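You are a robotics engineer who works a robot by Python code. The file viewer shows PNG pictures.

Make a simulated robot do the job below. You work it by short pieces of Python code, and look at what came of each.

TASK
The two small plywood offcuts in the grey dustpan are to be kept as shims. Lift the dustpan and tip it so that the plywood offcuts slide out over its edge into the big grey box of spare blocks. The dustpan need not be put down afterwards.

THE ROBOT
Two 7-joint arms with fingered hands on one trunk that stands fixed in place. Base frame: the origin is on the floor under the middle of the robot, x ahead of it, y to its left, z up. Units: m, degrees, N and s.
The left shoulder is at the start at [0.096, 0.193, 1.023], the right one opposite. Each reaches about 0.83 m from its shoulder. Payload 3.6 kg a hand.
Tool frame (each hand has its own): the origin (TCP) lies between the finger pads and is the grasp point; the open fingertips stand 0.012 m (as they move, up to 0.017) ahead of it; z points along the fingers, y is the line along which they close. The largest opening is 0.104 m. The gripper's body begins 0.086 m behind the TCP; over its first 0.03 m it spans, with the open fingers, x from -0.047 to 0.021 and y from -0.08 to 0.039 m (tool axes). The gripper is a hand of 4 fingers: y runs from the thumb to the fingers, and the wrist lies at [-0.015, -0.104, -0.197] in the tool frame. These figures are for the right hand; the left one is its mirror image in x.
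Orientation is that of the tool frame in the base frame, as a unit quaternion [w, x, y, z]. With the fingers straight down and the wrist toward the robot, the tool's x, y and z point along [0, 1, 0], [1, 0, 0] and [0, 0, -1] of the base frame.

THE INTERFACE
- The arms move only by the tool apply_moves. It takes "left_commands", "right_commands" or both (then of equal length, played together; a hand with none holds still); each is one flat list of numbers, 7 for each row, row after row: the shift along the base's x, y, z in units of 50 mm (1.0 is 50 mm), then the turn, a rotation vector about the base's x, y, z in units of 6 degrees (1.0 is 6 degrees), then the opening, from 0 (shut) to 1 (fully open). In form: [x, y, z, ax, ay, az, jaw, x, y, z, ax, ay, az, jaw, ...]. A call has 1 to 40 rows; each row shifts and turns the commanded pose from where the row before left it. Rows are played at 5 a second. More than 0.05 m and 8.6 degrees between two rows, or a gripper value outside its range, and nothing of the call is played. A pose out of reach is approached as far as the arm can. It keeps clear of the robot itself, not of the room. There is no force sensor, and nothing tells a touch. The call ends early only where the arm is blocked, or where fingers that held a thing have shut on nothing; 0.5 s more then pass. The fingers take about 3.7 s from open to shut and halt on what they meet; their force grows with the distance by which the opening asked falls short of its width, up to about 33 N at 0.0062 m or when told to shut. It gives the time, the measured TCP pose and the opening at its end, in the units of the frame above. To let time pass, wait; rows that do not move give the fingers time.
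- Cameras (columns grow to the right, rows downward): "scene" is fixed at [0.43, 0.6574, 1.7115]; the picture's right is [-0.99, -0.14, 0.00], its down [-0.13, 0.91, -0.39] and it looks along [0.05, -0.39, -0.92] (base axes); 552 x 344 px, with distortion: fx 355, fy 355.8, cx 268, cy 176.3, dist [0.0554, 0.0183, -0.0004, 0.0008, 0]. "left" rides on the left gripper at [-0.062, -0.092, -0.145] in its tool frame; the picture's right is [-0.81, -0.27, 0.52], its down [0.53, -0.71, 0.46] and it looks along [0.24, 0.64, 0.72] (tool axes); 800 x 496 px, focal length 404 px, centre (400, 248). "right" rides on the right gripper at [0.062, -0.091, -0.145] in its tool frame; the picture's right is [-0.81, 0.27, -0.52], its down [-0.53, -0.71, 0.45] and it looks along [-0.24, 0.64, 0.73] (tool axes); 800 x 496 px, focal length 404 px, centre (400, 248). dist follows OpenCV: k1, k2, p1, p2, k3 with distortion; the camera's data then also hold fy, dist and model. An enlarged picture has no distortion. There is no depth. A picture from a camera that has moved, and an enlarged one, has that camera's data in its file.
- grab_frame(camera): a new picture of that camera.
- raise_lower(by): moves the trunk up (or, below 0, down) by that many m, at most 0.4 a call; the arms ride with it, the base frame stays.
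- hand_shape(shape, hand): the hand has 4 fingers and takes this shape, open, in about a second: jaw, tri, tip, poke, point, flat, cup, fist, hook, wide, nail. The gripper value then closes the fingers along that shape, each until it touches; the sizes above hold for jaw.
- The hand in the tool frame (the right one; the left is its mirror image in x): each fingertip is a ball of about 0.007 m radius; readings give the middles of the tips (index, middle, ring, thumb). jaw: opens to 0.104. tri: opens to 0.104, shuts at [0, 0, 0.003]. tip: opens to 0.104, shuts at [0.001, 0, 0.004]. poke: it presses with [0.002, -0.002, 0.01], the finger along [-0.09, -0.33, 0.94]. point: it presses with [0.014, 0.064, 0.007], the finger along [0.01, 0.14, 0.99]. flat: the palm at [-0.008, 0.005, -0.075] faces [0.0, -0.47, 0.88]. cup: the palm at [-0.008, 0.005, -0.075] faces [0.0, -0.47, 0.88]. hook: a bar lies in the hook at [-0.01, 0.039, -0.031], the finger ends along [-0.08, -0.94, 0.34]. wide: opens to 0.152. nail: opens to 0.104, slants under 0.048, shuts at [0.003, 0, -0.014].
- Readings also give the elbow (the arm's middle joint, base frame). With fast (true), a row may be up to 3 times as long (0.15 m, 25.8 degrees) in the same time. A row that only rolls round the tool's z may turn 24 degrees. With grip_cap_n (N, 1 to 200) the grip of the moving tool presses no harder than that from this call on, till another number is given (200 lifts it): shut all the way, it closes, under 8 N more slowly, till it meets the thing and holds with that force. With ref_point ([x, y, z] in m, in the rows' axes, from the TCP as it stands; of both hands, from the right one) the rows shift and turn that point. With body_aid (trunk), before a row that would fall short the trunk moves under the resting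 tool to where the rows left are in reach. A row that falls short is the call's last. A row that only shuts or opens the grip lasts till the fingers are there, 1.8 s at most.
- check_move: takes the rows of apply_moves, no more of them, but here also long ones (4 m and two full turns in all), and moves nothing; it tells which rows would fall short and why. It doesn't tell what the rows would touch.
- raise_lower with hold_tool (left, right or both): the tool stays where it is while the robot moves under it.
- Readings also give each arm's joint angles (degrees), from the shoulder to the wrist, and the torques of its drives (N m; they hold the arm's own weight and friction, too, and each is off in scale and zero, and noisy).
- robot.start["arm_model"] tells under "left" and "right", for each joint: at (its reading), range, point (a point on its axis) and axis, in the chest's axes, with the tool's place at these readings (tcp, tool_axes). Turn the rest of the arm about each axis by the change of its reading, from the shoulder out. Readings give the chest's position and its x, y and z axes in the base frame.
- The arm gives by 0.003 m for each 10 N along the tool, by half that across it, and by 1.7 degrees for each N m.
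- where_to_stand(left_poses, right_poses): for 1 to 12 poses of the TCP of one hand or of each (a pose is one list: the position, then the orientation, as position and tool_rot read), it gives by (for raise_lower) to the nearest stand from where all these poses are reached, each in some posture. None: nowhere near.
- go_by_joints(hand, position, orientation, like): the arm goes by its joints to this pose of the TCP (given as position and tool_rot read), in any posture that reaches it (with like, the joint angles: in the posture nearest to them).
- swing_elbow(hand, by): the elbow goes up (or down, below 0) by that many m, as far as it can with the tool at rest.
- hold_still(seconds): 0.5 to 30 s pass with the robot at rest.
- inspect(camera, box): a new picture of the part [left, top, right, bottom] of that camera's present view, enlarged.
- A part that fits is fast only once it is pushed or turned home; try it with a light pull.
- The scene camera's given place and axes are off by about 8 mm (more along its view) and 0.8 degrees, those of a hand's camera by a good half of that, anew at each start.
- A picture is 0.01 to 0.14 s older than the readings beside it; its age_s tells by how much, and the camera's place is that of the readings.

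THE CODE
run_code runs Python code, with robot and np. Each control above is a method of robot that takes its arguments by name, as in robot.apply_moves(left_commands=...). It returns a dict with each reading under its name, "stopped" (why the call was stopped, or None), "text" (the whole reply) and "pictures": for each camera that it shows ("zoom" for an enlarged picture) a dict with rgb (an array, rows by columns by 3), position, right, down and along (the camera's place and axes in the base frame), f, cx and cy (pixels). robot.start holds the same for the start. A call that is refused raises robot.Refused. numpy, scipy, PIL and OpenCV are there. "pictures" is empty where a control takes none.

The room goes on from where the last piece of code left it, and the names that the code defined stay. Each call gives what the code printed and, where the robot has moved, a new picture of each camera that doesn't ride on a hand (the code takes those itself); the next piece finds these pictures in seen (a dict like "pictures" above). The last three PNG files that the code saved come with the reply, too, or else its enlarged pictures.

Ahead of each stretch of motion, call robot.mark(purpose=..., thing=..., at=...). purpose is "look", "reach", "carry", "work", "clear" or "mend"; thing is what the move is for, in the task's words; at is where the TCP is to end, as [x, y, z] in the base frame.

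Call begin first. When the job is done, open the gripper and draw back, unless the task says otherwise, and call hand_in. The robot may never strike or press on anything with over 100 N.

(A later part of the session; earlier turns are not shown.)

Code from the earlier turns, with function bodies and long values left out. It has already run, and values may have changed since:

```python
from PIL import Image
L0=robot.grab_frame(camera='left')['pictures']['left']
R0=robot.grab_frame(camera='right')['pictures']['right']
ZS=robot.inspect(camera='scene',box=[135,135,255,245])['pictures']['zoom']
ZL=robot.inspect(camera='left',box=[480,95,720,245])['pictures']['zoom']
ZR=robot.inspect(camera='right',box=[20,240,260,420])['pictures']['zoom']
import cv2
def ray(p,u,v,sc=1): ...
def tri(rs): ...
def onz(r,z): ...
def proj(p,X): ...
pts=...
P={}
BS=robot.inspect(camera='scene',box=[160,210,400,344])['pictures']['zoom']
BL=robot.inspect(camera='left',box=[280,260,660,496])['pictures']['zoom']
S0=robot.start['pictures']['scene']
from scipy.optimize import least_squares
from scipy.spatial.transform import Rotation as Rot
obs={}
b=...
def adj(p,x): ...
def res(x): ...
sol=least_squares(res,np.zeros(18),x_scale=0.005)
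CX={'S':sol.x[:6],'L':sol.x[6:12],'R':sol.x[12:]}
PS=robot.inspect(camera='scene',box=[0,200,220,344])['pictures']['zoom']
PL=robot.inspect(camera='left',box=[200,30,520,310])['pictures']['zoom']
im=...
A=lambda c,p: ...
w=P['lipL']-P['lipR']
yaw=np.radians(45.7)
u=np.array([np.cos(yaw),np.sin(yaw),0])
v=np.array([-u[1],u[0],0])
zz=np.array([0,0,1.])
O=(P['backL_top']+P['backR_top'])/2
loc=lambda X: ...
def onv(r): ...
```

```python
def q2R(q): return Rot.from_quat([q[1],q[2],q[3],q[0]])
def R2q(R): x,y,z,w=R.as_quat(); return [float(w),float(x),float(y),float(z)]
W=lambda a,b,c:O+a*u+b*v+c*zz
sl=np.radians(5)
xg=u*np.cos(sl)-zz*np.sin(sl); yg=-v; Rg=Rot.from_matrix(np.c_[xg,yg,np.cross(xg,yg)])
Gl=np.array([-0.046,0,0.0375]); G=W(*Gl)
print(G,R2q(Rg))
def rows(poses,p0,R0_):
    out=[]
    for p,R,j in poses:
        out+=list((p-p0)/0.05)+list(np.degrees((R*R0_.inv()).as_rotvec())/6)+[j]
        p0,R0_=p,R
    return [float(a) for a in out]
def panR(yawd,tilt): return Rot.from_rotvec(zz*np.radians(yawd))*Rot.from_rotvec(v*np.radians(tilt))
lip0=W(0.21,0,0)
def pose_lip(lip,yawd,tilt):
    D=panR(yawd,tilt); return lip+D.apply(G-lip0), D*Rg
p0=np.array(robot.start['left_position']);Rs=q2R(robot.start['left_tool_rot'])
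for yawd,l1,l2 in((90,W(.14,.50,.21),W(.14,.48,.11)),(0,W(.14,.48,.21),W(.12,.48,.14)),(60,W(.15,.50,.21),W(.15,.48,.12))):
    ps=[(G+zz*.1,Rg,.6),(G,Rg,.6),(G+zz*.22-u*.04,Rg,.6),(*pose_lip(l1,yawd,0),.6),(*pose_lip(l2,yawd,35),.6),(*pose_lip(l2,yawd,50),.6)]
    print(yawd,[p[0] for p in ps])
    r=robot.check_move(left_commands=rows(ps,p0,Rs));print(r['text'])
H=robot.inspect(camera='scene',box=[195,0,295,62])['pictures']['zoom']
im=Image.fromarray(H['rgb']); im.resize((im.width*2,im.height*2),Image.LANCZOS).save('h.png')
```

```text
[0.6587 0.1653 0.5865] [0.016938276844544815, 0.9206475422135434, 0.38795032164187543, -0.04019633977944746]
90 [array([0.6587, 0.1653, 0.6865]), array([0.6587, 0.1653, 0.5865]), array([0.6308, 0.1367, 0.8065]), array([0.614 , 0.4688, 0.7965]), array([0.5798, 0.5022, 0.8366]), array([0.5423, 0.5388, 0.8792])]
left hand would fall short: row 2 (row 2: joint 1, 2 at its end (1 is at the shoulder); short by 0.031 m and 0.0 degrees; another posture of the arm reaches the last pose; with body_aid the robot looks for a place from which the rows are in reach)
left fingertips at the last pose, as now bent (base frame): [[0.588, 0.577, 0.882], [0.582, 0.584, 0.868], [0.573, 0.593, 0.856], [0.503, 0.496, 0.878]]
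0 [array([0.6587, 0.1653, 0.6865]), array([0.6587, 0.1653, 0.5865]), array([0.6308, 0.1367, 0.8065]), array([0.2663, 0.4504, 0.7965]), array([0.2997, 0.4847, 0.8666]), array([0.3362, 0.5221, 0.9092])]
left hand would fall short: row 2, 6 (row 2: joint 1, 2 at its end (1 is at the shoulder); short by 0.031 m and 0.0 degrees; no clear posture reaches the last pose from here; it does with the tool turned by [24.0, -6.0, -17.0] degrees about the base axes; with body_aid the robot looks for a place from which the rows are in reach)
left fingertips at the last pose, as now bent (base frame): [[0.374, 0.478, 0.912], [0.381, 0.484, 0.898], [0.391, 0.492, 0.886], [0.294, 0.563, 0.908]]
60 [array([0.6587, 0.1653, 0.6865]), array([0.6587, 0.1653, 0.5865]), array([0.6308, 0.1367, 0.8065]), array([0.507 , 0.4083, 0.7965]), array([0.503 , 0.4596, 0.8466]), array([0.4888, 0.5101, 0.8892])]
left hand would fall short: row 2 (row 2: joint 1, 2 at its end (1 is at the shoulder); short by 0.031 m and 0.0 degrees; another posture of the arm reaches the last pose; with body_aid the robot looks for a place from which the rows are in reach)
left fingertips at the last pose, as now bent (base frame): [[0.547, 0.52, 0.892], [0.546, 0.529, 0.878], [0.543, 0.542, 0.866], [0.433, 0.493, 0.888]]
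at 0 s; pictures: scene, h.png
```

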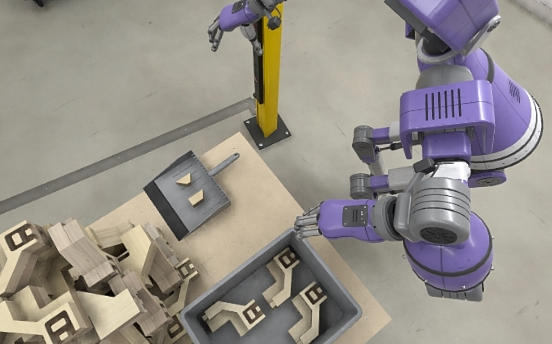

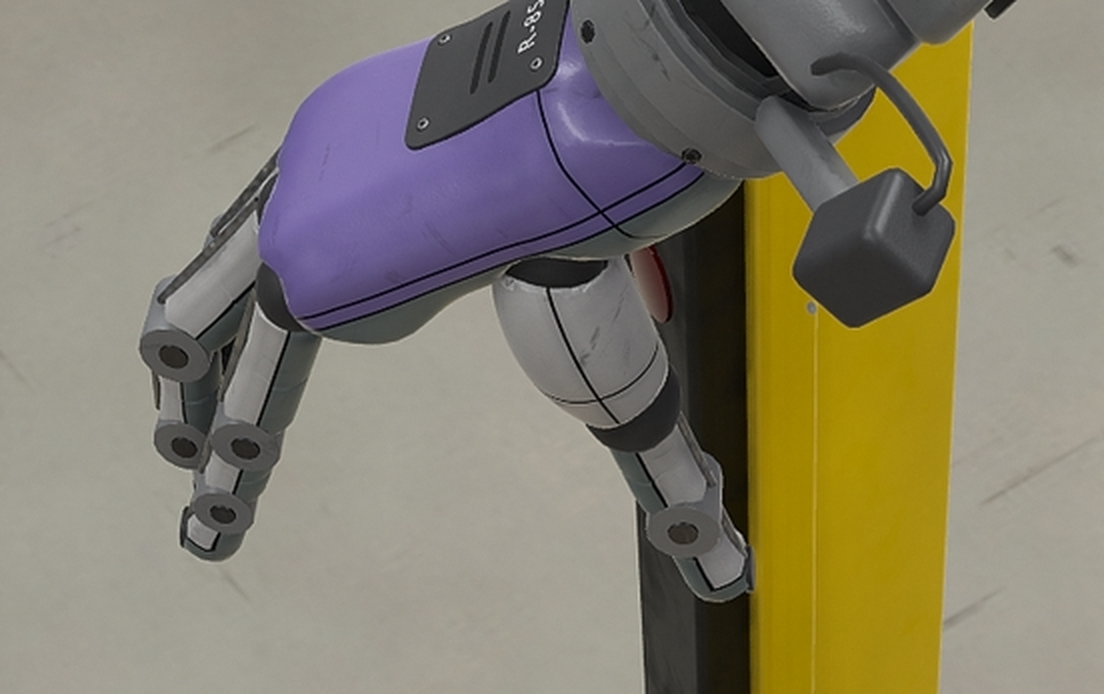

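```python
M=robot.start['arm_model']['left']
def fk(q,rd=robot.start,M=M):
    T=np.eye(4);pts_=[]
    for i in range(7):
        a=np.array(M['axis'][i]);a=a/np.linalg.norm(a);p=np.array(M['point'][i])
        pts_.append(T[:3,:3]@p+T[:3,3])
        R=Rot.from_rotvec(a*np.radians(q[i]-M['at'][i])).as_matrix()
        E=np.eye(4);E[:3,:3]=R;E[:3,3]=p-R@p;T=T@E
    C=np.array(rd['chest axes']).T;c=np.array(rd['chest position'])
    return c+C@(T[:3,:3]@np.array(M['tcp'])+T[:3,3]),Rot.from_matrix(C@T[:3,:3]@np.array(M['tool_axes']).T),[c+C@p for p in pts_]
print(fk(M['at']))
lo,hi=np.array(M['range']).T
def ik(p,R,q0,rd=robot.start,wt=1e-5):
    f=lambda q:(lambda F:np.r_[F[0]-p,0.2*(F[1]*R.inv()).as_rotvec(),wt*(q-q0)])(fk(q,rd))
    s=least_squares(f,np.clip(q0,lo+.5,hi-.5),bounds=(lo,hi));return s.x,np.linalg.norm(s.fun[:6])
rng=np.random.default_rng(0)
for i in range(14):
    q,e=ik(G,Rg,rng.uniform(lo,hi));print(q.round(0),round(e,4),fk(q)[2][3],fk(q)[2][5])
from scipy.spatial.transform import Slerp
q=np.array(M['at'])
for t in np.linspace(0,1,11)[1:]:
    q,e=ik(p0+(G-p0)*t,Slerp([0,1],Rot.concatenate([Rs,Rg]))(t),q);print(t.round(1),q.round(0),round(e,4),fk(q)[2][3])
ps=[(G+zz*.1,Rg),(G,Rg),(G+zz*.22-u*.04,Rg),pose_lip(W(.14,.50,.21),90,0),pose_lip(W(.14,.48,.11),90,35),pose_lip(W(.14,.48,.11),90,50)]
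print(robot.where_to_stand(left_poses=[[*map(float,p),*R2q(R)] for p,R in ps])['text'])
```

```text
(array([0.3329, 0.4689, 1.0801]), Rotation.from_matrix(array([[-0.0004,  1.    ,  0.0001],
                            [ 1.    ,  0.0004,  0.0001],
                            [ 0.0001,  0.0001, -1.    ]])), [array([0.0964, 0.1246, 1.023 ]), array([0.0964, 0.1926, 1.023 ]), array([0.0921, 0.2857, 1.0147]), array([0.0957, 0.506 , 1.0211]), array([0.1398, 0.5184, 1.1062]), array([0.2285, 0.4837, 1.2773]), array([0.2615, 0.4839, 1.2334])])
[ 121.   21. -147.   50.   12.   26.  100.] 0.0 [0.3899 0.2897 0.9716] [0.6063 0.2613 0.7815]
[ 121.   -6.  147.   50.  -81.  -51. -107.] 0.0 [0.4047 0.1745 0.9702] [0.6065 0.2612 0.7816]
[ 118.  -11.  133.   50.  -69.  -57. -105.] 0.0 [0.3999 0.1553 0.9544] [0.6065 0.2612 0.7816]
[-66. 147.  62.  59. -43.  23. 133.] 0.0142 [0.3622 0.3411 0.9489] [0.5887 0.2634 0.7863]
[  80.   -3.   25.   50. -164.   76.  116.] 0.0 [0.3283 0.1869 0.8124] [0.6064 0.2613 0.7815]
[ -61.  147.   54.   71.  -93.   11. -172.] 0.0398 [0.3656 0.3429 0.9669] [0.5595 0.2313 0.7833]
[ 120.   32. -130.   71.  -90.    9. -172.] 0.0397 [0.3701 0.3369 0.9735] [0.5603 0.2303 0.783 ]
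[ 120.   32. -130.   71.  -90.    9. -172.] 0.0397 [0.3701 0.3368 0.9735] [0.5603 0.2303 0.783 ]
[ 121.   22. -147.   51. -164.  -25.  -84.] 0.0047 [0.3887 0.2929 0.9711] [0.6028 0.2644 0.7784]
[ 78.  14. -15.  50.  51. -66. -47.] 0.0 [0.3187 0.2621 0.8134] [0.6064 0.2612 0.7817]
[ 110.   29. -112.   50.  -44.   30.  130.] 0.0 [0.3665 0.3225 0.9317] [0.6064 0.2613 0.7815]
[ 108.   30. -107.   50.  -50.   31.  133.] 0.0 [0.3631 0.3247 0.925 ] [0.6064 0.2613 0.7815]
[-66. 147.  62.  59. -43.  23. 133.] 0.0142 [0.3622 0.3411 0.9489] [0.5887 0.2634 0.7863]
[ 108.   -5.  147.    2.  164. -115.  172.] 0.5997 [0.3851 0.1807 0.9018] [0.6623 0.1446 0.8268]
0.1 [   6.   81.   83.  114.   96. -105.   12.] 0.0 [0.0878 0.5051 1.0014]
0.2 [  2.  79.  75. 119.  94. -93.  12.] 0.0 [0.0849 0.5044 0.9934]
0.3 [ -3.  81.  67. 121.  92. -80.  12.] 0.0 [0.0906 0.505  0.9982]
0.4 [ -9.  86.  59. 121.  89. -66.  12.] 0.0 [0.1101 0.5056 1.0155]
0.5 [-17.  95.  53. 117.  88. -52.  11.] 0.0 [0.1476 0.5014 1.0389]
0.6 [-27. 106.  51. 111.  89. -39.  10.] 0.0 [0.2    0.4868 1.0538]
0.7 [-38. 117.  52. 102.  93. -29.   5.] 0.0 [0.2555 0.4614 1.0491]
0.8 [-50. 126.  58.  90. 102. -24.  -6.] 0.0 [0.302  0.429  1.0206]
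0.9 [-63. 136.  68.  74. 112. -26. -23.] 0.0 [0.3349 0.3893 0.9718]
1.0 [-66. 147.  62.  59. 137. -23. -47.] 0.0142 [0.3622 0.3411 0.949 ]
by: -0.2
at 0 s; pictures: scene
```

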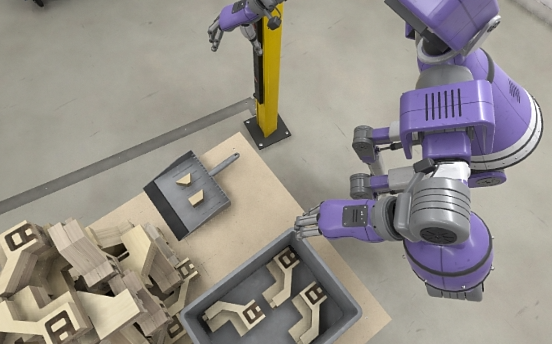

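```python
q0=np.array(M['at'])
pre=G+zz*0.11
for like in ([100,32,-80,65,100,-50,-40],[90,27,-50,65,80,-60,-40],[80,20,-25,65,60,-70,-40]):
    qg,e=ik(pre,Rg,np.array(like,float));print('goal',qg.round(0),e)
    for t in np.linspace(0,1,7):
        p,R,J=fk(q0+(qg-q0)*t);print(t.round(2),p,'off',np.linalg.norm(np.cross(p-p0,(pre-p0)/np.linalg.norm(pre-p0))).round(3),'z',R.as_matrix()[:,2].round(2),'elbow',J[3])
for lean in (10,15,20,30):
    Rl=Rot.from_rotvec(-xg*np.radians(lean))*Rg
    r=robot.check_move(left_commands=rows([(G-Rl.as_matrix()[:,2]*.1,Rl,.6),(G,Rl,.6)],p0,Rs));print(lean,Rl.as_matrix()[:,2],r['text'])
```

```text
goal [107.  39. -79.  68.  95. -48. -23.] 1.6835870108401067e-06
0.0 [0.3329 0.4689 1.0801] off 0.001 z [ 0.  0. -1.] elbow [0.0957 0.506  1.0211]
0.17 [0.3856 0.481  1.0056] off 0.059 z [-0.01 -0.21 -0.98] elbow [0.1015 0.5022 0.9749]
0.33 [0.4518 0.4564 0.9208] off 0.093 z [-0.03 -0.38 -0.93] elbow [0.1297 0.4902 0.9305]
0.5 [0.5225 0.3893 0.842 ] off 0.09 z [-0.08 -0.47 -0.88] elbow [0.1766 0.4689 0.8988]
0.67 [0.5821 0.2949 0.7787] off 0.053 z [-0.14 -0.45 -0.88] elbow [0.2344 0.4395 0.888 ]
0.83 [0.6232 0.2073 0.7299] off 0.012 z [-0.15 -0.32 -0.94] elbow [0.2926 0.4047 0.9018]
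1.0 [0.6587 0.1653 0.6965] off 0.0 z [-0.06 -0.06 -1.  ] elbow [0.3417 0.3684 0.9387]
goal [ 92.  34. -49.  68.  75. -63. -24.] 1.1824882479292222e-06
0.0 [0.3329 0.4689 1.0801] off 0.001 z [ 0.  0. -1.] elbow [0.0957 0.506  1.0211]
0.17 [0.373  0.4991 1.0071] off 0.071 z [-0.   -0.18 -0.98] elbow [0.0963 0.5017 0.9712]
0.33 [0.4283 0.4952 0.9182] off 0.123 z [-0.02 -0.32 -0.95] elbow [0.1184 0.4883 0.9216]
0.5 [0.4955 0.4468 0.8316] off 0.139 z [-0.06 -0.4  -0.91] elbow [0.16   0.4651 0.8818]
0.67 [0.5626 0.3599 0.7632] off 0.113 z [-0.11 -0.39 -0.91] elbow [0.215  0.4323 0.8597]
0.83 [0.6173 0.2563 0.719 ] off 0.058 z [-0.14 -0.28 -0.95] elbow [0.2747 0.392  0.8598]
1.0 [0.6587 0.1653 0.6965] off 0.0 z [-0.06 -0.06 -1.  ] elbow [0.3301 0.3468 0.8823]
goal [ 83.  23. -24.  68.  57. -76. -30.] 5.933961511272797e-07
0.0 [0.3329 0.4689 1.0801] off 0.001 z [ 0.  0. -1.] elbow [0.0957 0.506  1.0211]
0.17 [0.3592 0.5162 1.0052] off 0.084 z [ 0.01 -0.16 -0.99] elbow [0.0908 0.5002 0.9634]
0.33 [0.4028 0.5269 0.9092] off 0.152 z [-0.   -0.29 -0.96] elbow [0.1094 0.4829 0.9056]
0.5 [0.4653 0.4883 0.8134] off 0.181 z [-0.05 -0.37 -0.93] elbow [0.1494 0.4534 0.8575]
0.67 [0.5379 0.4028 0.74  ] off 0.159 z [-0.11 -0.37 -0.92] elbow [0.2049 0.4124 0.8278]
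0.83 [0.6056 0.2872 0.7012] off 0.093 z [-0.14 -0.26 -0.96] elbow [0.2669 0.3617 0.8217]
1.0 [0.6587 0.1653 0.6965] off 0.0 z [-0.06 -0.06 -1.  ] elbow [0.3249 0.3041 0.8399]
10 [ 0.0643 -0.1827 -0.9811] left hand would fall short: row 2 (row 2: joint 1, 2, 5 at its end (1 is at the shoulder); short by 0.018 m and 0.0 degrees; another posture of the arm reaches the last pose; with body_aid the robot looks for a place from which the rows are in reach)
left fingertips at the last pose, as now bent (base frame): [[0.697, 0.122, 0.594], [0.71, 0.133, 0.592], [0.722, 0.145, 0.594], [0.617, 0.205, 0.574]]
15 [ 0.1264 -0.241  -0.9623] left hand would fall short: row 2 (row 2: joint 1, 5 at its end (1 is at the shoulder); short by 0.047 m and 0.0 degrees; another posture of the arm reaches the last pose; with body_aid the robot looks for a place from which the rows are in reach)
left fingertips at the last pose, as now bent (base frame): [[0.697, 0.122, 0.599], [0.709, 0.134, 0.597], [0.721, 0.146, 0.599], [0.618, 0.204, 0.569]]
20 [ 0.1876 -0.2975 -0.9361] left hand would fall short: row 2 (row 2: joint 1, 5 at its end (1 is at the shoulder); short by 0.087 m and 0.0 degrees; another posture of the arm reaches the last pose; with body_aid the robot looks for a place from which the rows are in reach)
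left fingertips at the last pose, as now bent (base frame): [[0.696, 0.124, 0.604], [0.709, 0.135, 0.602], [0.72, 0.148, 0.604], [0.619, 0.203, 0.564]]
30 [ 0.3051 -0.4032 -0.8627] left hand would fall short: row 1, 2 (row 1: joint 1, 5 at its end (1 is at the shoulder); short by 0.071 m and 6.0 degrees; another posture of the arm reaches the last pose; with body_aid the robot looks for a place from which the rows are in reach)
left fingertips at the last pose, as now bent (base frame): [[0.694, 0.127, 0.613], [0.707, 0.138, 0.611], [0.718, 0.151, 0.614], [0.622, 0.199, 0.555]]
at 0 s; pictures: scene
```

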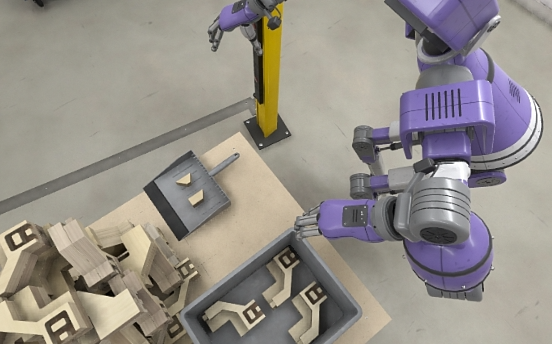

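```python
from scipy.interpolate import PchipInterpolator
pre=G-Rg.as_matrix()[:,2]*0.18
qg,e=ik(pre,Rg,np.array([108,39,-75,75,92,-60,-15.]));print(pre,qg.round(0),e)
for t in np.linspace(0,1,7):
    p,R,J=fk(q0+(qg-q0)*t);print(t.round(2),p,loc(p))
# key frames: TCP in table frame (u,v,h), yaw, tilt
def tl(l,y,t): return [*loc(pose_lip(W(*l),y,t)[0]),y,t]
keys=[[*Gl,0,0],[-0.056,0,0.08,0,-3],[-0.075,0.01,0.17,3,-6],[-0.07,0.05,0.245,20,-6],[-0.01,0.14,0.26,50,-6],[0.08,0.21,0.26,78,-4],tl((.14,.49,.215),90,0),tl((.14,.49,.165),90,15),tl((.14,.485,.12),90,30),tl((.14,.48,.10),90,42),tl((.14,.48,.10),90,52)]
panpts=[W(a,b,0) for a in np.linspace(0,.21,8) for b in np.linspace(-.118,.118,5)]
q=qg
for k in keys:
    D=panR(k[3],k[4]);p=W(*k[:3]);q,e=ik(p,D*Rg,q)
    c=np.array([loc(p+D.apply(x-G)) for x in panpts])
    print(np.round(k,3),q.round(0),round(e,4),'elb',fk(q)[2][3].round(2));print('     corners',c[0].round(3),c[4].round(3),c[-5].round(3),c[-1].round(3))
```

```text
[0.6697 0.1765 0.7658] [110.  40. -72.  68.  93. -59. -22.] 7.848993984919882e-07
0.0 [0.3329 0.4689 1.0801] [-0.0562  0.4452  0.5311]
0.17 [0.3792 0.4834 1.0121] [-0.0135  0.4222  0.4631]
0.33 [0.4423 0.4629 0.9363] [0.0159 0.3627 0.3873]
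0.5 [0.5141 0.4016 0.8688] [0.0221 0.2685 0.3198]
0.67 [0.5792 0.3126 0.8189] [0.0039 0.1598 0.2699]
0.83 [0.6283 0.2257 0.785 ] [-0.024   0.0639  0.236 ]
1.0 [0.6697 0.1765 0.7658] [-0.0303  0.      0.2168]
[-0.046  0.     0.038  0.     0.   ] [ 94.  30. -71.  50.  95. -44. -39.] 0.0 elb [0.34 0.32 0.88]
     corners [-0.    -0.118  0.   ] [0.    0.118 0.   ] [ 0.21  -0.118  0.   ] [0.21  0.118 0.   ]
[-0.056  0.     0.08   0.    -3.   ] [ 97.  36. -74.  65.  86. -43. -24.] 0.0 elb [0.33 0.35 0.9 ]
     corners [-0.008 -0.118  0.045] [-0.008  0.118  0.045] [ 0.202 -0.118  0.056] [0.202 0.118 0.056]
[-0.075  0.01   0.17   3.    -6.   ] [103.  45. -74.  86.  74. -51.  -2.] 0.0 elb [0.32 0.39 0.93]
     corners [-0.019 -0.105  0.138] [-0.032  0.13   0.138] [ 0.189 -0.094  0.159] [0.177 0.141 0.159]
[-0.07   0.05   0.245 20.    -6.   ] [108.  53. -70. 102.  64. -63.  25.] 0.0 elb [0.3  0.43 0.96]
     corners [ 0.017 -0.044  0.213] [-0.064  0.178  0.213] [0.213 0.028 0.234] [0.133 0.249 0.234]
[-0.01  0.14  0.26 50.   -6.  ] [107.  65. -68. 109.  54. -73.  51.] 0.0 elb [0.25 0.46 0.98]
     corners [0.112 0.102 0.228] [-0.068  0.254  0.228] [0.247 0.262 0.249] [0.066 0.414 0.249]
[ 0.08  0.21  0.26 78.   -4.  ] [106.  68. -67.  98.  50. -77.  65.] 0.0 elb [0.23 0.47 0.98]
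     corners [0.206 0.233 0.226] [-0.025  0.282  0.226] [0.249 0.438 0.24 ] [0.018 0.487 0.24 ]
[ 0.14   0.234  0.252 90.     0.   ] [106.  66. -66.  85.  50. -74.  68.] 0.0 elb [0.24 0.47 0.98]
     corners [0.258 0.28  0.215] [0.022 0.28  0.215] [0.258 0.49  0.215] [0.022 0.49  0.215]
[ 0.14   0.252  0.267 90.    15.   ] [101.  77. -64.  91.  59. -58.  72.] 0.0 elb [0.19 0.49 0.99]
     corners [0.258 0.287 0.219] [0.022 0.287 0.219] [0.258 0.49  0.165] [0.022 0.49  0.165]
[ 0.14   0.282  0.28  90.    30.   ] [ 97.  88. -67.  93.  72. -37.  72.] 0.0 elb [0.14 0.5  1.01]
     corners [0.258 0.303 0.225] [0.022 0.303 0.225] [0.258 0.485 0.12 ] [0.022 0.485 0.12 ]
[ 0.14   0.315  0.299 90.    42.   ] [ 97.  95. -73.  92.  96. -21.  56.] 0.0 elb [0.1  0.51 1.03]
     corners [0.258 0.324 0.241] [0.022 0.324 0.241] [0.258 0.48  0.1  ] [0.022 0.48  0.1  ]
[ 0.14   0.352  0.325 90.    52.   ] [117. 100. -92.  89. 134. -19.  22.] 0.0 elb [0.07 0.5  1.03]
     corners [0.258 0.351 0.265] [0.022 0.351 0.265] [0.258 0.48  0.1  ] [0.022 0.48  0.1  ]
at 0 s; pictures: none, as the robot has not moved
```

```python
fl=lambda a:[float(x) for x in a]
robot.mark(purpose='reach',thing='grey dustpan (its handle)',at=fl(G))
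r=robot.go_by_joints(hand='left',position=fl(pre),orientation=R2q(Rg),like=fl(qg));print(r['text']);last=r
L1=robot.grab_frame(camera='left')['pictures']['left']
Image.fromarray(L1['rgb']).save('l1.png')
for k in('hole','tip','root_top','screw','backR_top'):print(k,proj(L1,P[k]))
```

```text
clock: 4.5
left_position: [0.6699, 0.1764, 0.7663]
left_tool_rot: [0.018, 0.921, 0.387, -0.042]
left_grip_width: 0.1037
left_shape: jaw
left_fingertips: [[-0.0054, 0.0588, 0.0031], [0.0112, 0.0595, 0.0049], [0.0278, 0.0607, 0.0003], [-0.0002, -0.0588, 0.0021]]
left_joint angles: [108.5, 39.2, -68.2, 67.3, 91.3, -60.5, -22.0]
left_joint torques: [17.47, 1.8, 7.42, 1.81, 0.36, 0.53, 0.0]
left_elbow: [0.3478, 0.3681, 0.9538]
right_position: [0.6017, 0.0177, 1.0062]
right_tool_rot: [0.0, 0.707, 0.707, 0.0]
right_grip_width: 0.1038
right_shape: jaw
right_fingertips: [[0.0056, 0.0579, 0.0033], [-0.0114, 0.059, 0.0038], [-0.0289, 0.0589, -0.0004], [0.0006, -0.0601, 0.0016]]
right_joint angles: [139.4, 15.2, -73.6, 85.3, -114.4, 96.9, -114.8]
right_joint torques: [15.07, 1.1, 6.76, 0.43, -0.48, -0.24, 0.03]
right_elbow: [0.3926, -0.2452, 1.098]
trunk travel left (down, up): [-0.251, 0.286]
chest position: [0.0806, 0.0, 1.0347]
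chest axes: [[0.8013, 0.0, -0.5982], [0.0, 1.0, 0.0], [0.5982, 0.0, 0.8013]]
hole [597.3348 356.4954]
tip [615.8058 350.4447]
root_top [457.4075 426.2076]
screw [590.3527 314.9352]
backR_top [417.0601 301.7284]
at 5 s; pictures: scene, l1.png
```

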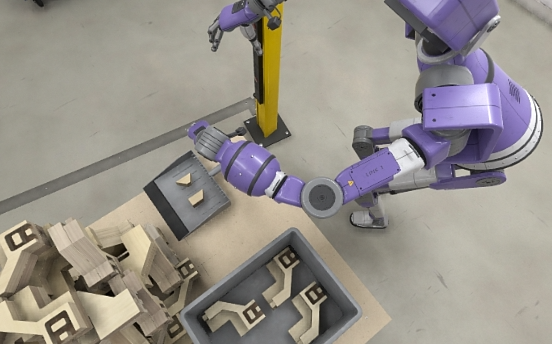

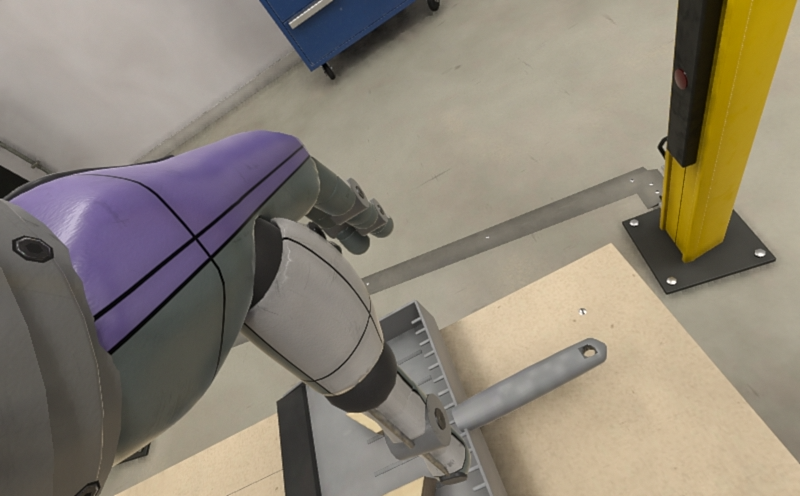

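```python
ZL1=robot.inspect(camera='left',box=[370,235,690,440])['pictures']['zoom']
im=Image.fromarray(ZL1['rgb']); im.resize((im.width*2,im.height*2),Image.LANCZOS).save('zl1.png')
print({k:v_ for k,v_ in ZL1.items() if k!='rgb'})
```

```text
{'position': array([0.5704, 0.2045, 0.9167]), 'right': array([-0.7941, -0.4182, -0.441 ]), 'down': array([-0.168 ,  0.8483, -0.502 ]), 'along': array([ 0.5842, -0.3246, -0.744 ]), 'f': 977.0, 'cx': 85.5, 'cy': 31.5, 'age_s': 0.032}
at 5 s; pictures: zl1.png
```

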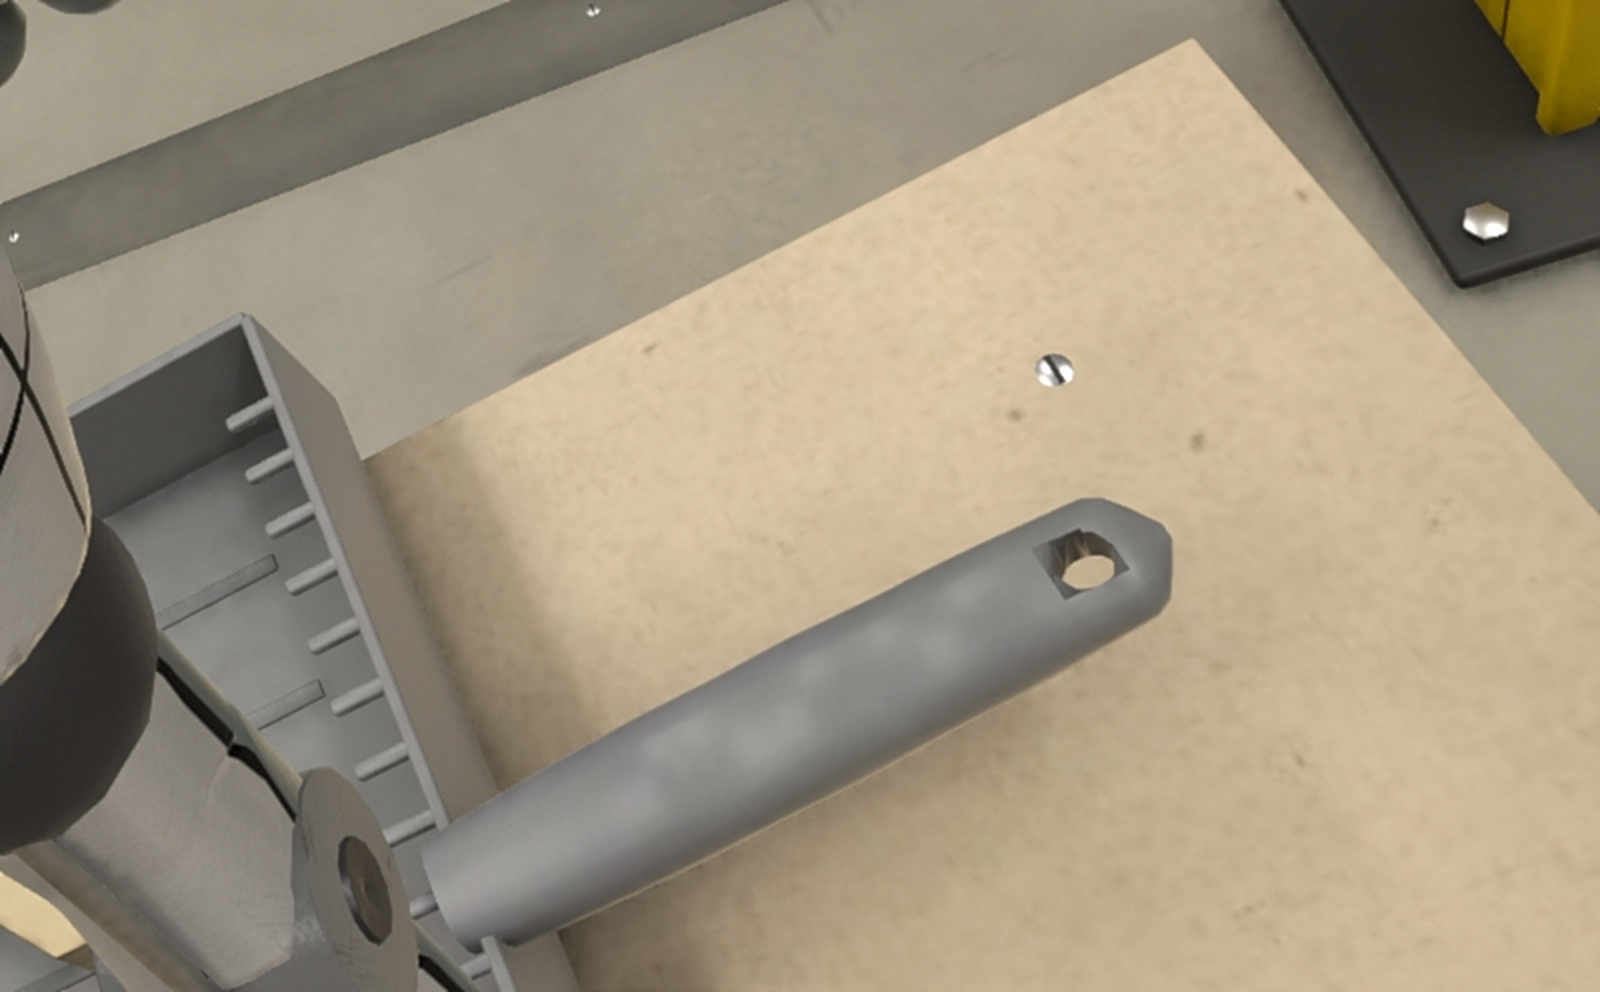

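```python
def adj(p,x):
    B=np.c_[p['right'],p['down'],p['along']]
    R=Rot.from_rotvec(B@x[3:]).as_matrix(); q=dict(p)
    q['position']=p['position']+B@x[:3]
    for k in('right','down','along'): q[k]=R@p[k]
    return q
for k in('root_top','rimFarR_in','rimNearR_in'): obs.pop(k,None)
for k,q in {'screw':(1054,370),'hole':(1081,562),'tip':(1171,535),'backR_top':(245,314),'backR_bot':(333,398),'tcorner':(1193,38)}.items(): obs[k].append(('M',ZL1,q,2))
obs['bolt']=[('S',ZS,(965,60),2),('M',ZL1,(1486,220),2)]
def cams(x): return {'S':x[:6],'L':x[6:12],'R':x[12:18],'M':x[6:12]+x[18:24]}
def res(x):
    X=cams(x);out=[]
    for k,v_ in obs.items():
        rs=[ray(adj(p,X[c]),*q,sc) for c,p,q,sc in v_]
        Y,_=tri(rs)
        for o,d in rs: out+=list(np.cross(Y-o,d)/np.linalg.norm(Y-o)/0.0008)
    for c,s in(('S',1),('L',.55),('R',.55)):
        out+=list(X[c][:3]/(0.005*s))+list(X[c][3:]/(np.radians(.5)*s))
    out+=list(x[18:21]/0.0007)+list(x[21:]/0.002)
    return np.array(out)
sol=least_squares(res,np.zeros(24),x_scale=0.005);CX=cams(sol.x);print(CX,sol.cost)
P2={}
for k,v_ in obs.items():
    P2[k],e=tri([ray(adj(p,CX[c]),*q,sc) for c,p,q,sc in v_]);print(k,loc(P2[k]),e)
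for t,b_ in(((900,428),(900,516)),((1050,415),(1050,513)),((1200,406),(1200,504)),((1330,400),(1330,492))):
    v0=loc(P2['hole'])[1]
    f=lambda r:r[0]+r[1]*((O+v0*v-r[0])@v)/(r[1]@v)
    print(loc((f(ray(A('L',ZL),*t,2))+f(ray(A('L',ZL),*b_,2)))/2))
```

```text
{'S': array([ 0.0033, -0.0046, -0.006 ,  0.0035, -0.0006, -0.0037]), 'L': array([ 0.0006,  0.0002, -0.0026,  0.0011,  0.006 ,  0.0045]), 'R': array([-0.0006, -0.0003,  0.0051,  0.0032,  0.0051, -0.0064]), 'M': array([ 0.0006,  0.0001, -0.0029, -0.    ,  0.0064,  0.0033])} 20.267058647798326
screw [-0.1322 -0.0582 -0.0134] [0.0003 0.0002 0.0003 0.0001]
hole [-0.1111 -0.0058  0.0472] [0.0005 0.0003 0.0001 0.0002]
tip [-0.1249 -0.006   0.0405] [0.0004 0.0005 0.0003 0.0003]
backR_top [ 0.0012 -0.1269  0.0339] [0.0009 0.0006 0.0004 0.0002]
backL_top [0.0015 0.1135 0.0325] [0.0005 0.0005]
backL_bot [ 0.0019  0.1126 -0.0157] [0.0004 0.0004]
backR_bot [ 0.0011 -0.1271 -0.0148] [0.0004 0.0004 0.0005]
lipR [ 0.2153 -0.1266 -0.0124] [0.0002 0.0002]
lipL [ 0.2144  0.1141 -0.0122] [0.0001 0.0001]
A1 [ 0.0531 -0.0597  0.0193] [0.0002 0.0004 0.0004]
A2 [ 0.0699 -0.0302  0.0206] [0.0003 0.0004 0.0003]
B1 [0.0526 0.0183 0.0187] [0.0006 0.0006 0.0002]
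B2 [0.0688 0.0479 0.0205] [0.0002 0.0003 0.0004]
cross [ 0.195   0.2229 -0.0112] [0.0001 0.0001]
crossend [ 0.141   0.2233 -0.0127] [0.0002 0.0002]
blk1_a [0.2102 0.3583 0.0535] [0.0008 0.0008]
blk1_b [0.259  0.3565 0.0528] [0.0006 0.0006]
blk1_c [0.1326 0.4454 0.048 ] [0.0005 0.0005]
blk1_d [0.1559 0.4456 0.051 ] [0.0003 0.0003]
blk2_a [0.0057 0.3585 0.0495] [0.0003 0.0003]
blk2_b [-0.0218  0.3867  0.0437] [0.0004 0.0004]
blk2_c [0.0346 0.4763 0.0471] [0. 0.]
blk2_d [0.0957 0.4175 0.0186] [0.0002 0.0002]
blk3_a [0.0063 0.4873 0.0473] [0.0006 0.0006]
blk3_b [0.0367 0.4872 0.019 ] [0.0003 0.0003]
blk3_c [-0.0223  0.5164  0.0488] [0.0001 0.0001]
tcorner [-0.1924 -0.1068 -0.0137] [0.0006 0.0004 0.0006 0.0002]
bolt [-0.3716 -0.2233 -0.4937] [0.0002 0.0002]
[-0.0042 -0.0058  0.0297]
[-0.0395 -0.0058  0.0323]
[-0.0725 -0.0058  0.0352]
[-0.0994 -0.0058  0.0381]
at 5 s; pictures: none, as the robot has not moved
```

```python
Gl=np.array([-0.044,-0.006,0.027]);G=W(*Gl)
zt=Rg.as_matrix()[:,2]
cur=(pre.copy(),Rg)
tgt=G-zt*0.018
n=8;ps=[]
for i in range(1,n+1):
    t=i/n;s=t*t*(3-2*t);ps.append((pre+(tgt-pre)*s,Rg,1-0.42*t))
cmd=rows(ps,*cur)
c=robot.check_move(left_commands=rows(ps+[(G-zt*.005,Rg,.58)],*cur));print(c['text'])
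if 'short' not in c['text']:
    robot.mark(purpose='reach',thing='grey dustpan (its handle)',at=fl(G))
    r=robot.apply_moves(left_commands=cmd);last=r;cur=(tgt,Rg);print(r['text'][:600],r['stopped'],tgt)
    L2=robot.grab_frame(camera='left')['pictures']['left']
    im=Image.fromarray(L2['rgb']); im.resize((im.width*2,im.height*2),Image.LANCZOS).save('l2.png')
    for k in('hole','tip','screw','backR_top','tcorner'):print(k,proj(A('M',L2),P2[k])*2+.5)
```

```text
every row is in reach
left fingertips at the last pose, as now bent (base frame): [[0.702, 0.118, 0.578], [0.714, 0.129, 0.576], [0.727, 0.141, 0.578], [0.622, 0.204, 0.579]]
clock: 6.6
left_position: [0.664, 0.1631, 0.5931]
left_tool_rot: [0.016, 0.921, 0.387, -0.04]
left_grip_width: 0.0494
left_shape: jaw
left_fingertips: [[-0.0063, 0.0282, 0.0042], [0.0106, 0.0339, 0.0032], [0.0269, 0.0387, 0.0001], [-0.0011, -0.03, 0.0038]]
left_joint angles: [93.7, 28.5, -67.9, 48.8, 92.2, -45.9, -39.0]
left_joint torques: [17.52, 2.56, 5.12, 2.48, 0.25, 0.54, 0.14]
left_elbow: [0.3417, 0.317, 0.8751]
right_position: [0.6016, 0.0177, 1.0064]
right_tool_rot: [0.0, 0.707, 0.707, 0.001]
right_grip_width: 0.1038
right_shape: jaw
right_fingertips: [[0.0056, 0.0579, 0.0033], [-0.011 None [0.6655 0.1637 0.5939]
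hole [1054.504   489.5725]
tip [1119.8068  472.1507]
screw [1075.4555  432.8923]
backR_top [593.0664 422.3333]
tcorner [1168.5763  241.6249]
at 7 s; pictures: scene, l2.png
```

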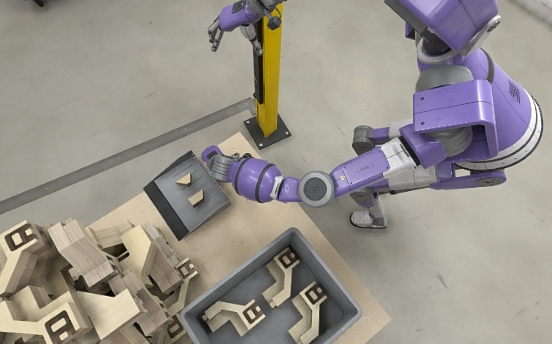

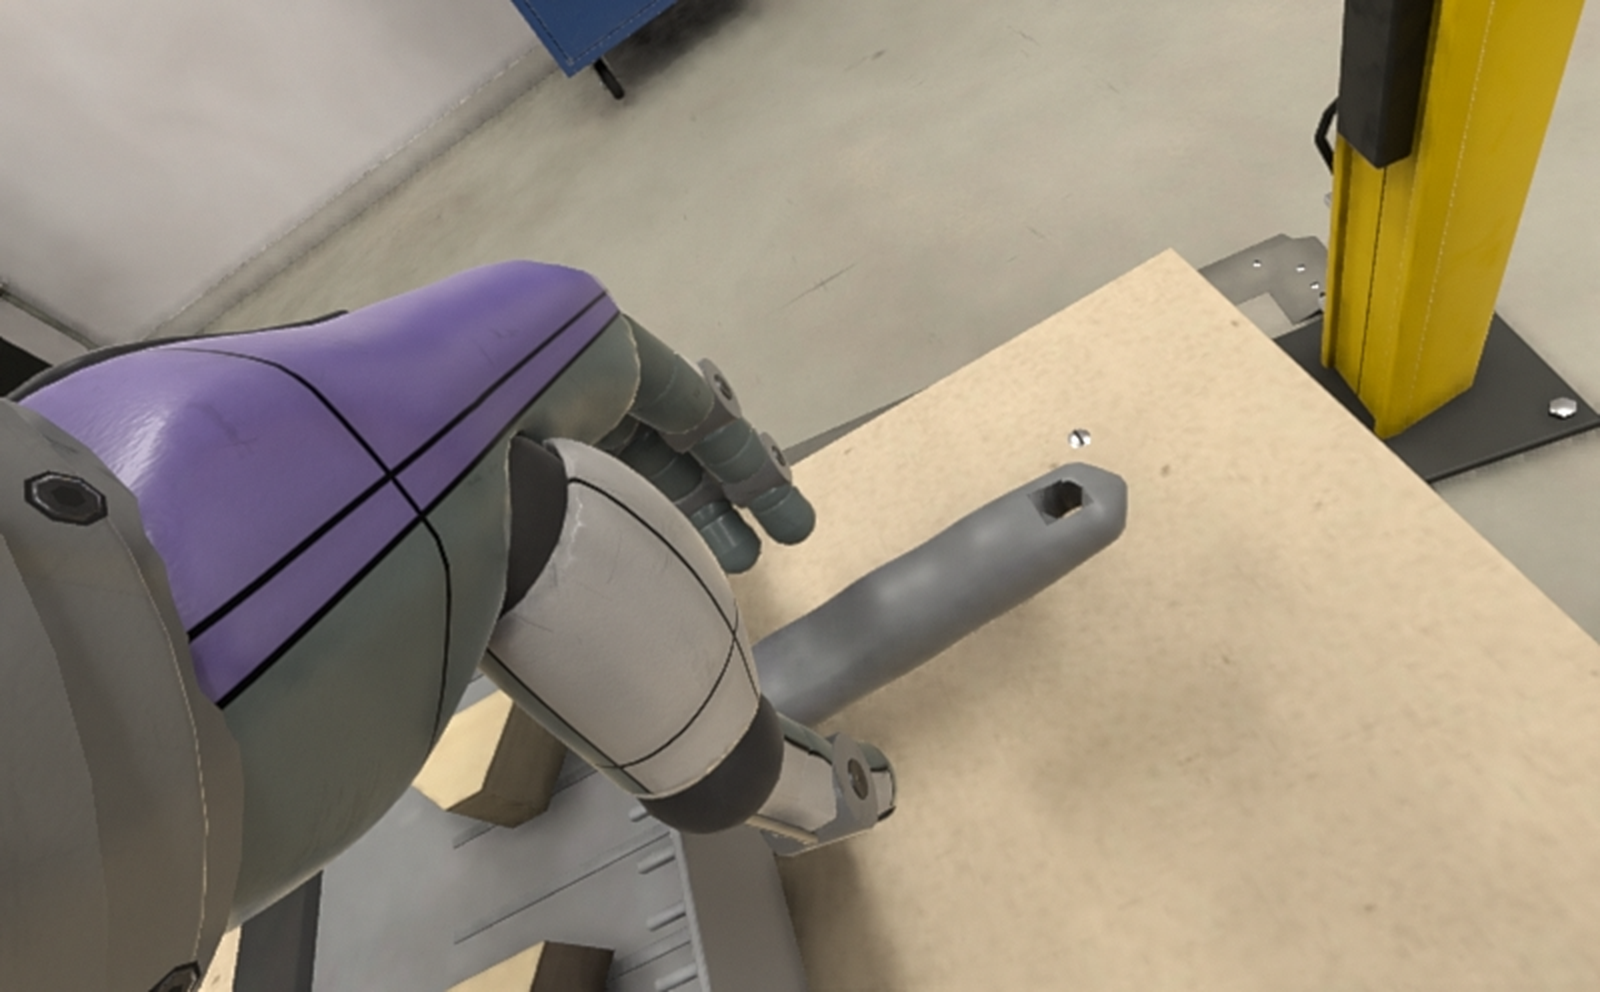

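```python
for k,q in {'screw':(1079,437),'hole':(1058,499),'tip':(1126,484),'tcorner':(1171,248)}.items(): obs[k].append(('N',L2,q,2))
def cams(x): return {'S':x[:6],'L':x[6:12],'R':x[12:18],'M':x[6:12]+x[18:24],'N':x[6:12]+x[24:30]}
pt=np.array(last['left_position']);Rt=q2R(last['left_tool_rot'])
tips=[pt+Rt.apply(t) for t in last['left_fingertips']]
def res(x):
    X=cams(x);out=[]
    for k,v_ in obs.items():
        rs=[ray(adj(p,X[c]),*q,sc) for c,p,q,sc in v_]
        Y,_=tri(rs)
        for o,d in rs: out+=list(np.cross(Y-o,d)/np.linalg.norm(Y-o)/0.0008)
    for c,s in(('S',1),('L',.55),('R',.55)):
        out+=list(X[c][:3]/(0.005*s))+list(X[c][3:]/(np.radians(.5)*s))
    for o in(18,24): out+=list(x[o:o+3]/0.0007)+list(x[o+3:o+6]/0.002)
    return np.array(out)
sol=least_squares(res,np.zeros(30),x_scale=0.005);CX=cams(sol.x);print(CX,sol.cost)
for k,v_ in obs.items():
    P2[k],e=tri([ray(adj(p,CX[c]),*q,sc) for c,p,q,sc in v_])
    if k in('screw','hole','tip','backR_top','backL_top','lipR','lipL','cross','tcorner','blk1_a'):print(k,loc(P2[k]),'tool',Rt.inv().apply(P2[k]-pt),e)
print([proj(A('N',L2),t)*2+.5 for t in tips]);print([proj(L2,t)*2+.5 for t in tips])
v0=loc(P2['hole'])[1]
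f=lambda r:r[0]+r[1]*((O+v0*v-r[0])@v)/(r[1]@v)
for t,b_ in(((900,428),(900,516)),((1050,415),(1050,513)),((1200,406),(1200,504)),((1330,400),(1330,492))):
    X=(f(ray(A('L',ZL),*t,2))+f(ray(A('L',ZL),*b_,2)))/2;print(loc(X),Rt.inv().apply(X-pt))
for t,b_ in(((780,628),(830,716)),((862,577),(908,668)),((960,522),(1003,612))):
    r1=ray(A('N',L2),*t,2);r2=ray(A('N',L2),*b_,2);d=r1[1]+r2[1];d/=np.linalg.norm(d)
    X=f((r1[0],d));print(loc(X),Rt.inv().apply(X-pt),np.linalg.norm(r1[1]-r2[1])*np.linalg.norm(X-r1[0]))
print(loc(pt))
for k,(a,b_) in {'far':((112,527),(388,123)),'near':((612,141),(1358,364))}.items():
    X,e=tri([ray(A('S',BS),*a,2),ray(A('L',BL),*b_,2)]);print(k,loc(X),X)
print('box inner corners',[loc(onz(ray(A('S',BS),*q,2),X[2])) for q in((112,527),(612,141),(908,510))],loc(onz(ray(A('L',BL),97,805,2),X[2])))
```

```text
{'S': array([ 0.0035, -0.0042, -0.0058,  0.0031, -0.0008, -0.0044]), 'L': array([-0.0002, -0.0007, -0.0021, -0.0012,  0.0067,  0.0045]), 'R': array([-0.0009, -0.0005,  0.0056,  0.0034,  0.0041, -0.0068]), 'M': array([-0.0001, -0.0001, -0.0025, -0.0031,  0.0078,  0.0034]), 'N': array([-0.0002, -0.0014, -0.0019, -0.0017,  0.0067,  0.0044])} 29.835796332337736
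screw [-0.1317 -0.0577 -0.0137] tool [-0.0824  0.0527  0.0651] [0.0004 0.0003 0.0002 0.0001 0.0005]
hole [-0.1105 -0.0055  0.0465] tool [-0.0666  0.0003  0.0033] [0.0005 0.0003 0.0001 0.0002 0.0002]
tip [-0.1244 -0.0057  0.0395] tool [-0.0799  0.0005  0.0115] [0.0004 0.0007 0.0003 0.0002 0.0004]
backR_top [ 0.0019 -0.1265  0.0329] tool [0.0468 0.1211 0.007 ] [0.0009 0.0005 0.0004 0.0001]
backL_top [0.0019 0.114  0.0319] tool [ 0.0465 -0.1194  0.0084] [0.0005 0.0005]
lipR [ 0.2161 -0.1264 -0.0142] tool [0.2643 0.1206 0.0355] [0.0003 0.0003]
lipL [ 0.215   0.1147 -0.0133] tool [ 0.2627 -0.1205  0.0351] [0.0001 0.0001]
cross [ 0.1955  0.2235 -0.0121] tool [ 0.2429 -0.2293  0.0358] [0.0002 0.0002]
blk1_a [0.2105 0.359  0.053 ] tool [ 0.252  -0.3649 -0.0302] [0.0008 0.0008]
tcorner [-0.1919 -0.1066 -0.015 ] tool [-0.1422  0.1017  0.0714] [0.0006 0.0003 0.0006 0.0001 0.0002]
[array([790.7926, 550.4937]), array([729.8137, 566.3128]), array([670.1471, 579.6225]), array([847.5223, 778.8194])]
[array([794.9714, 546.5861]), array([733.423 , 562.4281]), array([673.2799, 575.661 ]), array([851.1719, 776.9475])]
[-0.0036 -0.0055  0.0287] [0.0414 0.0001 0.0119]
[-0.0389 -0.0055  0.0313] [0.0061 0.0002 0.0123]
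[-0.0719 -0.0055  0.0344] [-0.0271  0.0003  0.0121]
[-0.0988 -0.0055  0.0374] [-0.0542  0.0003  0.0114]
[-0.0417 -0.0055  0.0337] [0.003  0.0002 0.0102] 0.023315895195252442
[-0.0644 -0.0055  0.0363] [-0.0198  0.0003  0.0096] 0.02277619910342093
[-0.0895 -0.0055  0.0375] [-0.0449  0.0003  0.0105] 0.021685676445616746
[-0.0439 -0.0053  0.0441]
far [0.2963 0.346  0.1615] [0.6501 0.6519 0.7105]
near [-0.0719  0.3467  0.163 ] [0.3925 0.3889 0.712 ]
box inner corners [array([0.2962, 0.3479, 0.163 ]), array([-0.0719,  0.3468,  0.163 ]), array([-0.0706,  0.6176,  0.163 ])] [0.2972 0.6171 0.163 ]
at 7 s; pictures: none, as the robot has not moved
```

```python
G=cur[0]+zt*0.0155
robot.mark(purpose='reach',thing='grey dustpan (its handle)',at=fl(G))
ps=[(cur[0]+zt*0.009,Rg,.52),(G,Rg,.46),(G,Rg,0),(G,Rg,0)]
r=robot.apply_moves(left_commands=rows(ps,*cur));last=r;cur=(G,Rg);print(r['text'][:480],r['stopped'])
def shot(n):
    p=robot.grab_frame(camera='left')['pictures']['left'];Image.fromarray(p['rgb']).save(n+'.png');return p
L3=shot('l3')
R3=robot.grab_frame(camera='right')['pictures']['right'];Image.fromarray(R3['rgb']).save('r3.png')
```

```text
clock: 9.5
left_position: [0.6637, 0.1627, 0.5778]
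left_tool_rot: [0.016, 0.922, 0.386, -0.039]
left_grip_width: 0.0129
left_shape: jaw
left_fingertips: [[-0.0054, 0.0133, 0.004], [0.0111, 0.0133, 0.0039], [0.0285, 0.0134, 0.0], [-0.001, -0.0167, 0.0032]]
left_joint angles: [92.5, 26.5, -66.8, 44.9, 93.1, -45.2, -42.7]
left_joint torques: [17.89, 1.73, 5.51, 2.75, 0.43, 0.33, 0.16]
left_elbow: [0.3432, 0.3089, 0.8667]
right_position: [0.6016, 0.0177, 1.0064]
right_tool_rot: [ None
at 10 s; pictures: scene, l3.png, r3.png
```

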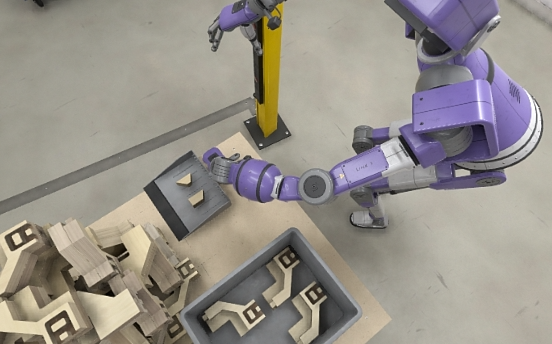

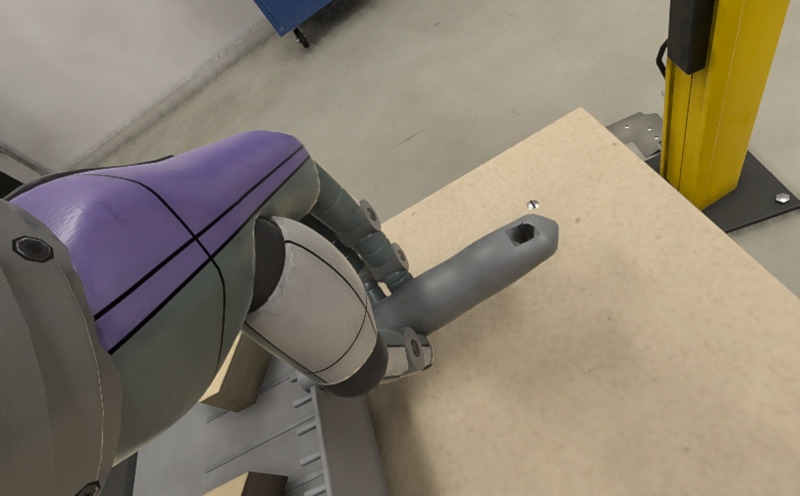

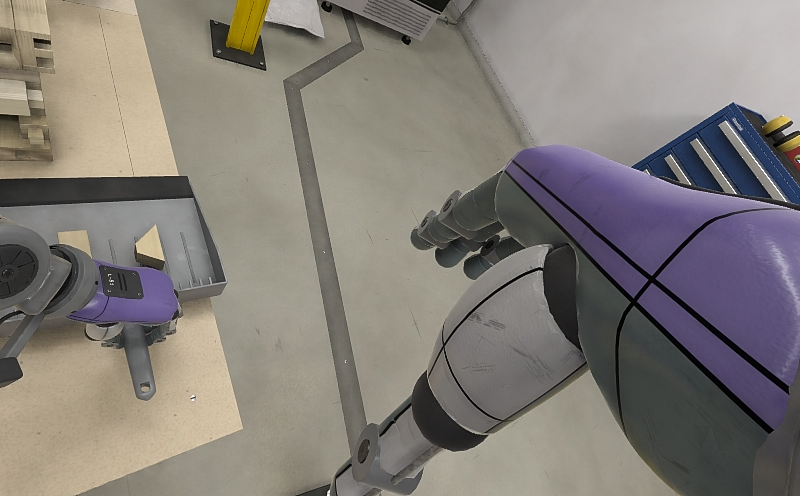

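```python
Gl=loc(G);print(Gl)
lip0=(P2['lipL']+P2['lipR'])/2
pour=pose_lip(W(.14,.49,.21),90,0)[0]
robot.mark(purpose='carry',thing='grey dustpan with the plywood offcuts',at=fl(pour))
ps=[]
for s in(0.08,0.25,0.5,0.78,1):
    ps.append((G+s*(zz*0.055-u*0.012),panR(0,-3*s)*Rg,0))
r=robot.apply_moves(left_commands=rows(ps,*cur));last=r;cur=ps[-1][:2];print(r['text'][:420],r['stopped'])
L4=shot('l4')
R4=robot.grab_frame(camera='right')['pictures']['right'];Image.fromarray(R4['rgb']).save('r4.png')
def panpt(X,c=None):
    c=c or cur;return c[0]+(c[1]*Rg.inv()).apply(X-G)
for k in('lipR','backR_top','tip'):print(k,proj(A('R',R4),panpt(P2[k])))
```

```text
[-0.0438 -0.006   0.0295]
clock: 11.0
left_position: [0.6568, 0.1539, 0.6325]
left_tool_rot: [0.008, 0.921, 0.389, -0.017]
left_grip_width: 0.0122
left_shape: jaw
left_fingertips: [[-0.006, 0.0143, 0.0039], [0.0106, 0.0131, 0.0041], [0.0284, 0.0126, -0.0003], [-0.0023, -0.017, 0.0031]]
left_joint angles: [96.5, 35.0, -72.0, 64.5, 84.3, -45.0, -23.9]
left_joint torques: [17.58, 2.43, 7.73, 3.04, 0.11, 0.78, 0.02]
left_elbow: [0.3371, 0.3476, 0 None
lipR [195.5809 154.7996]
backR_top [239.9753 272.6343]
tip [155.2168 402.1445]
at 11 s; pictures: scene, l4.png, r4.png
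```

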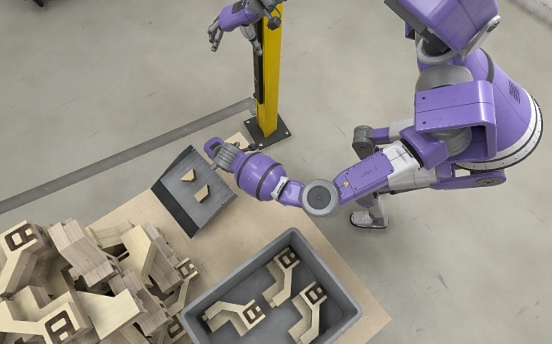

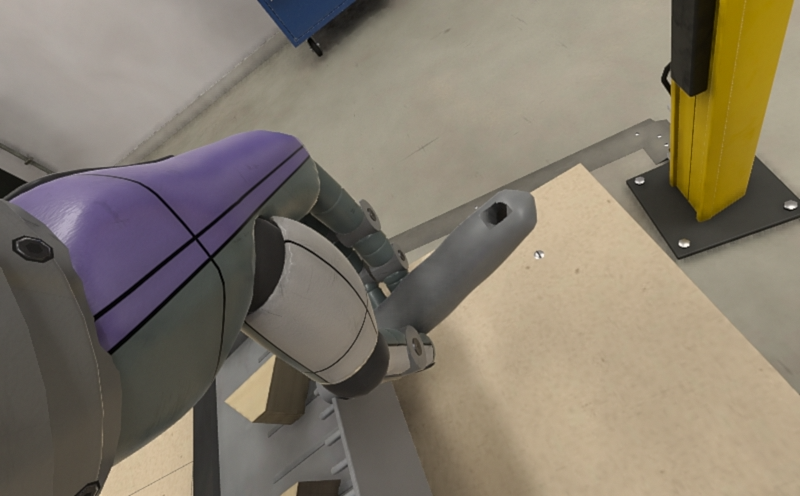

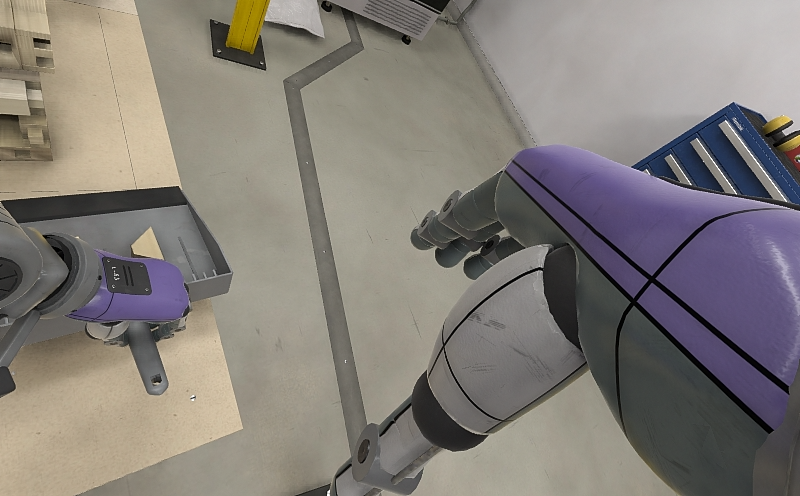

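```python
def zoom(cam,box,n):
    p=robot.inspect(camera=cam,box=box)['pictures']['zoom'];im=Image.fromarray(p['rgb']); im.resize((im.width*2,im.height*2),Image.LANCZOS).save(n+'.png');return p
ZS4=zoom('scene',[135,130,265,245],'zs4');ZR4=zoom('right',[0,170,340,410],'zr4');ZL4=zoom('left',[240,170,600,400],'zl4')
```

```text
at 11 s; pictures: zs4.png, zr4.png, zl4.png
```

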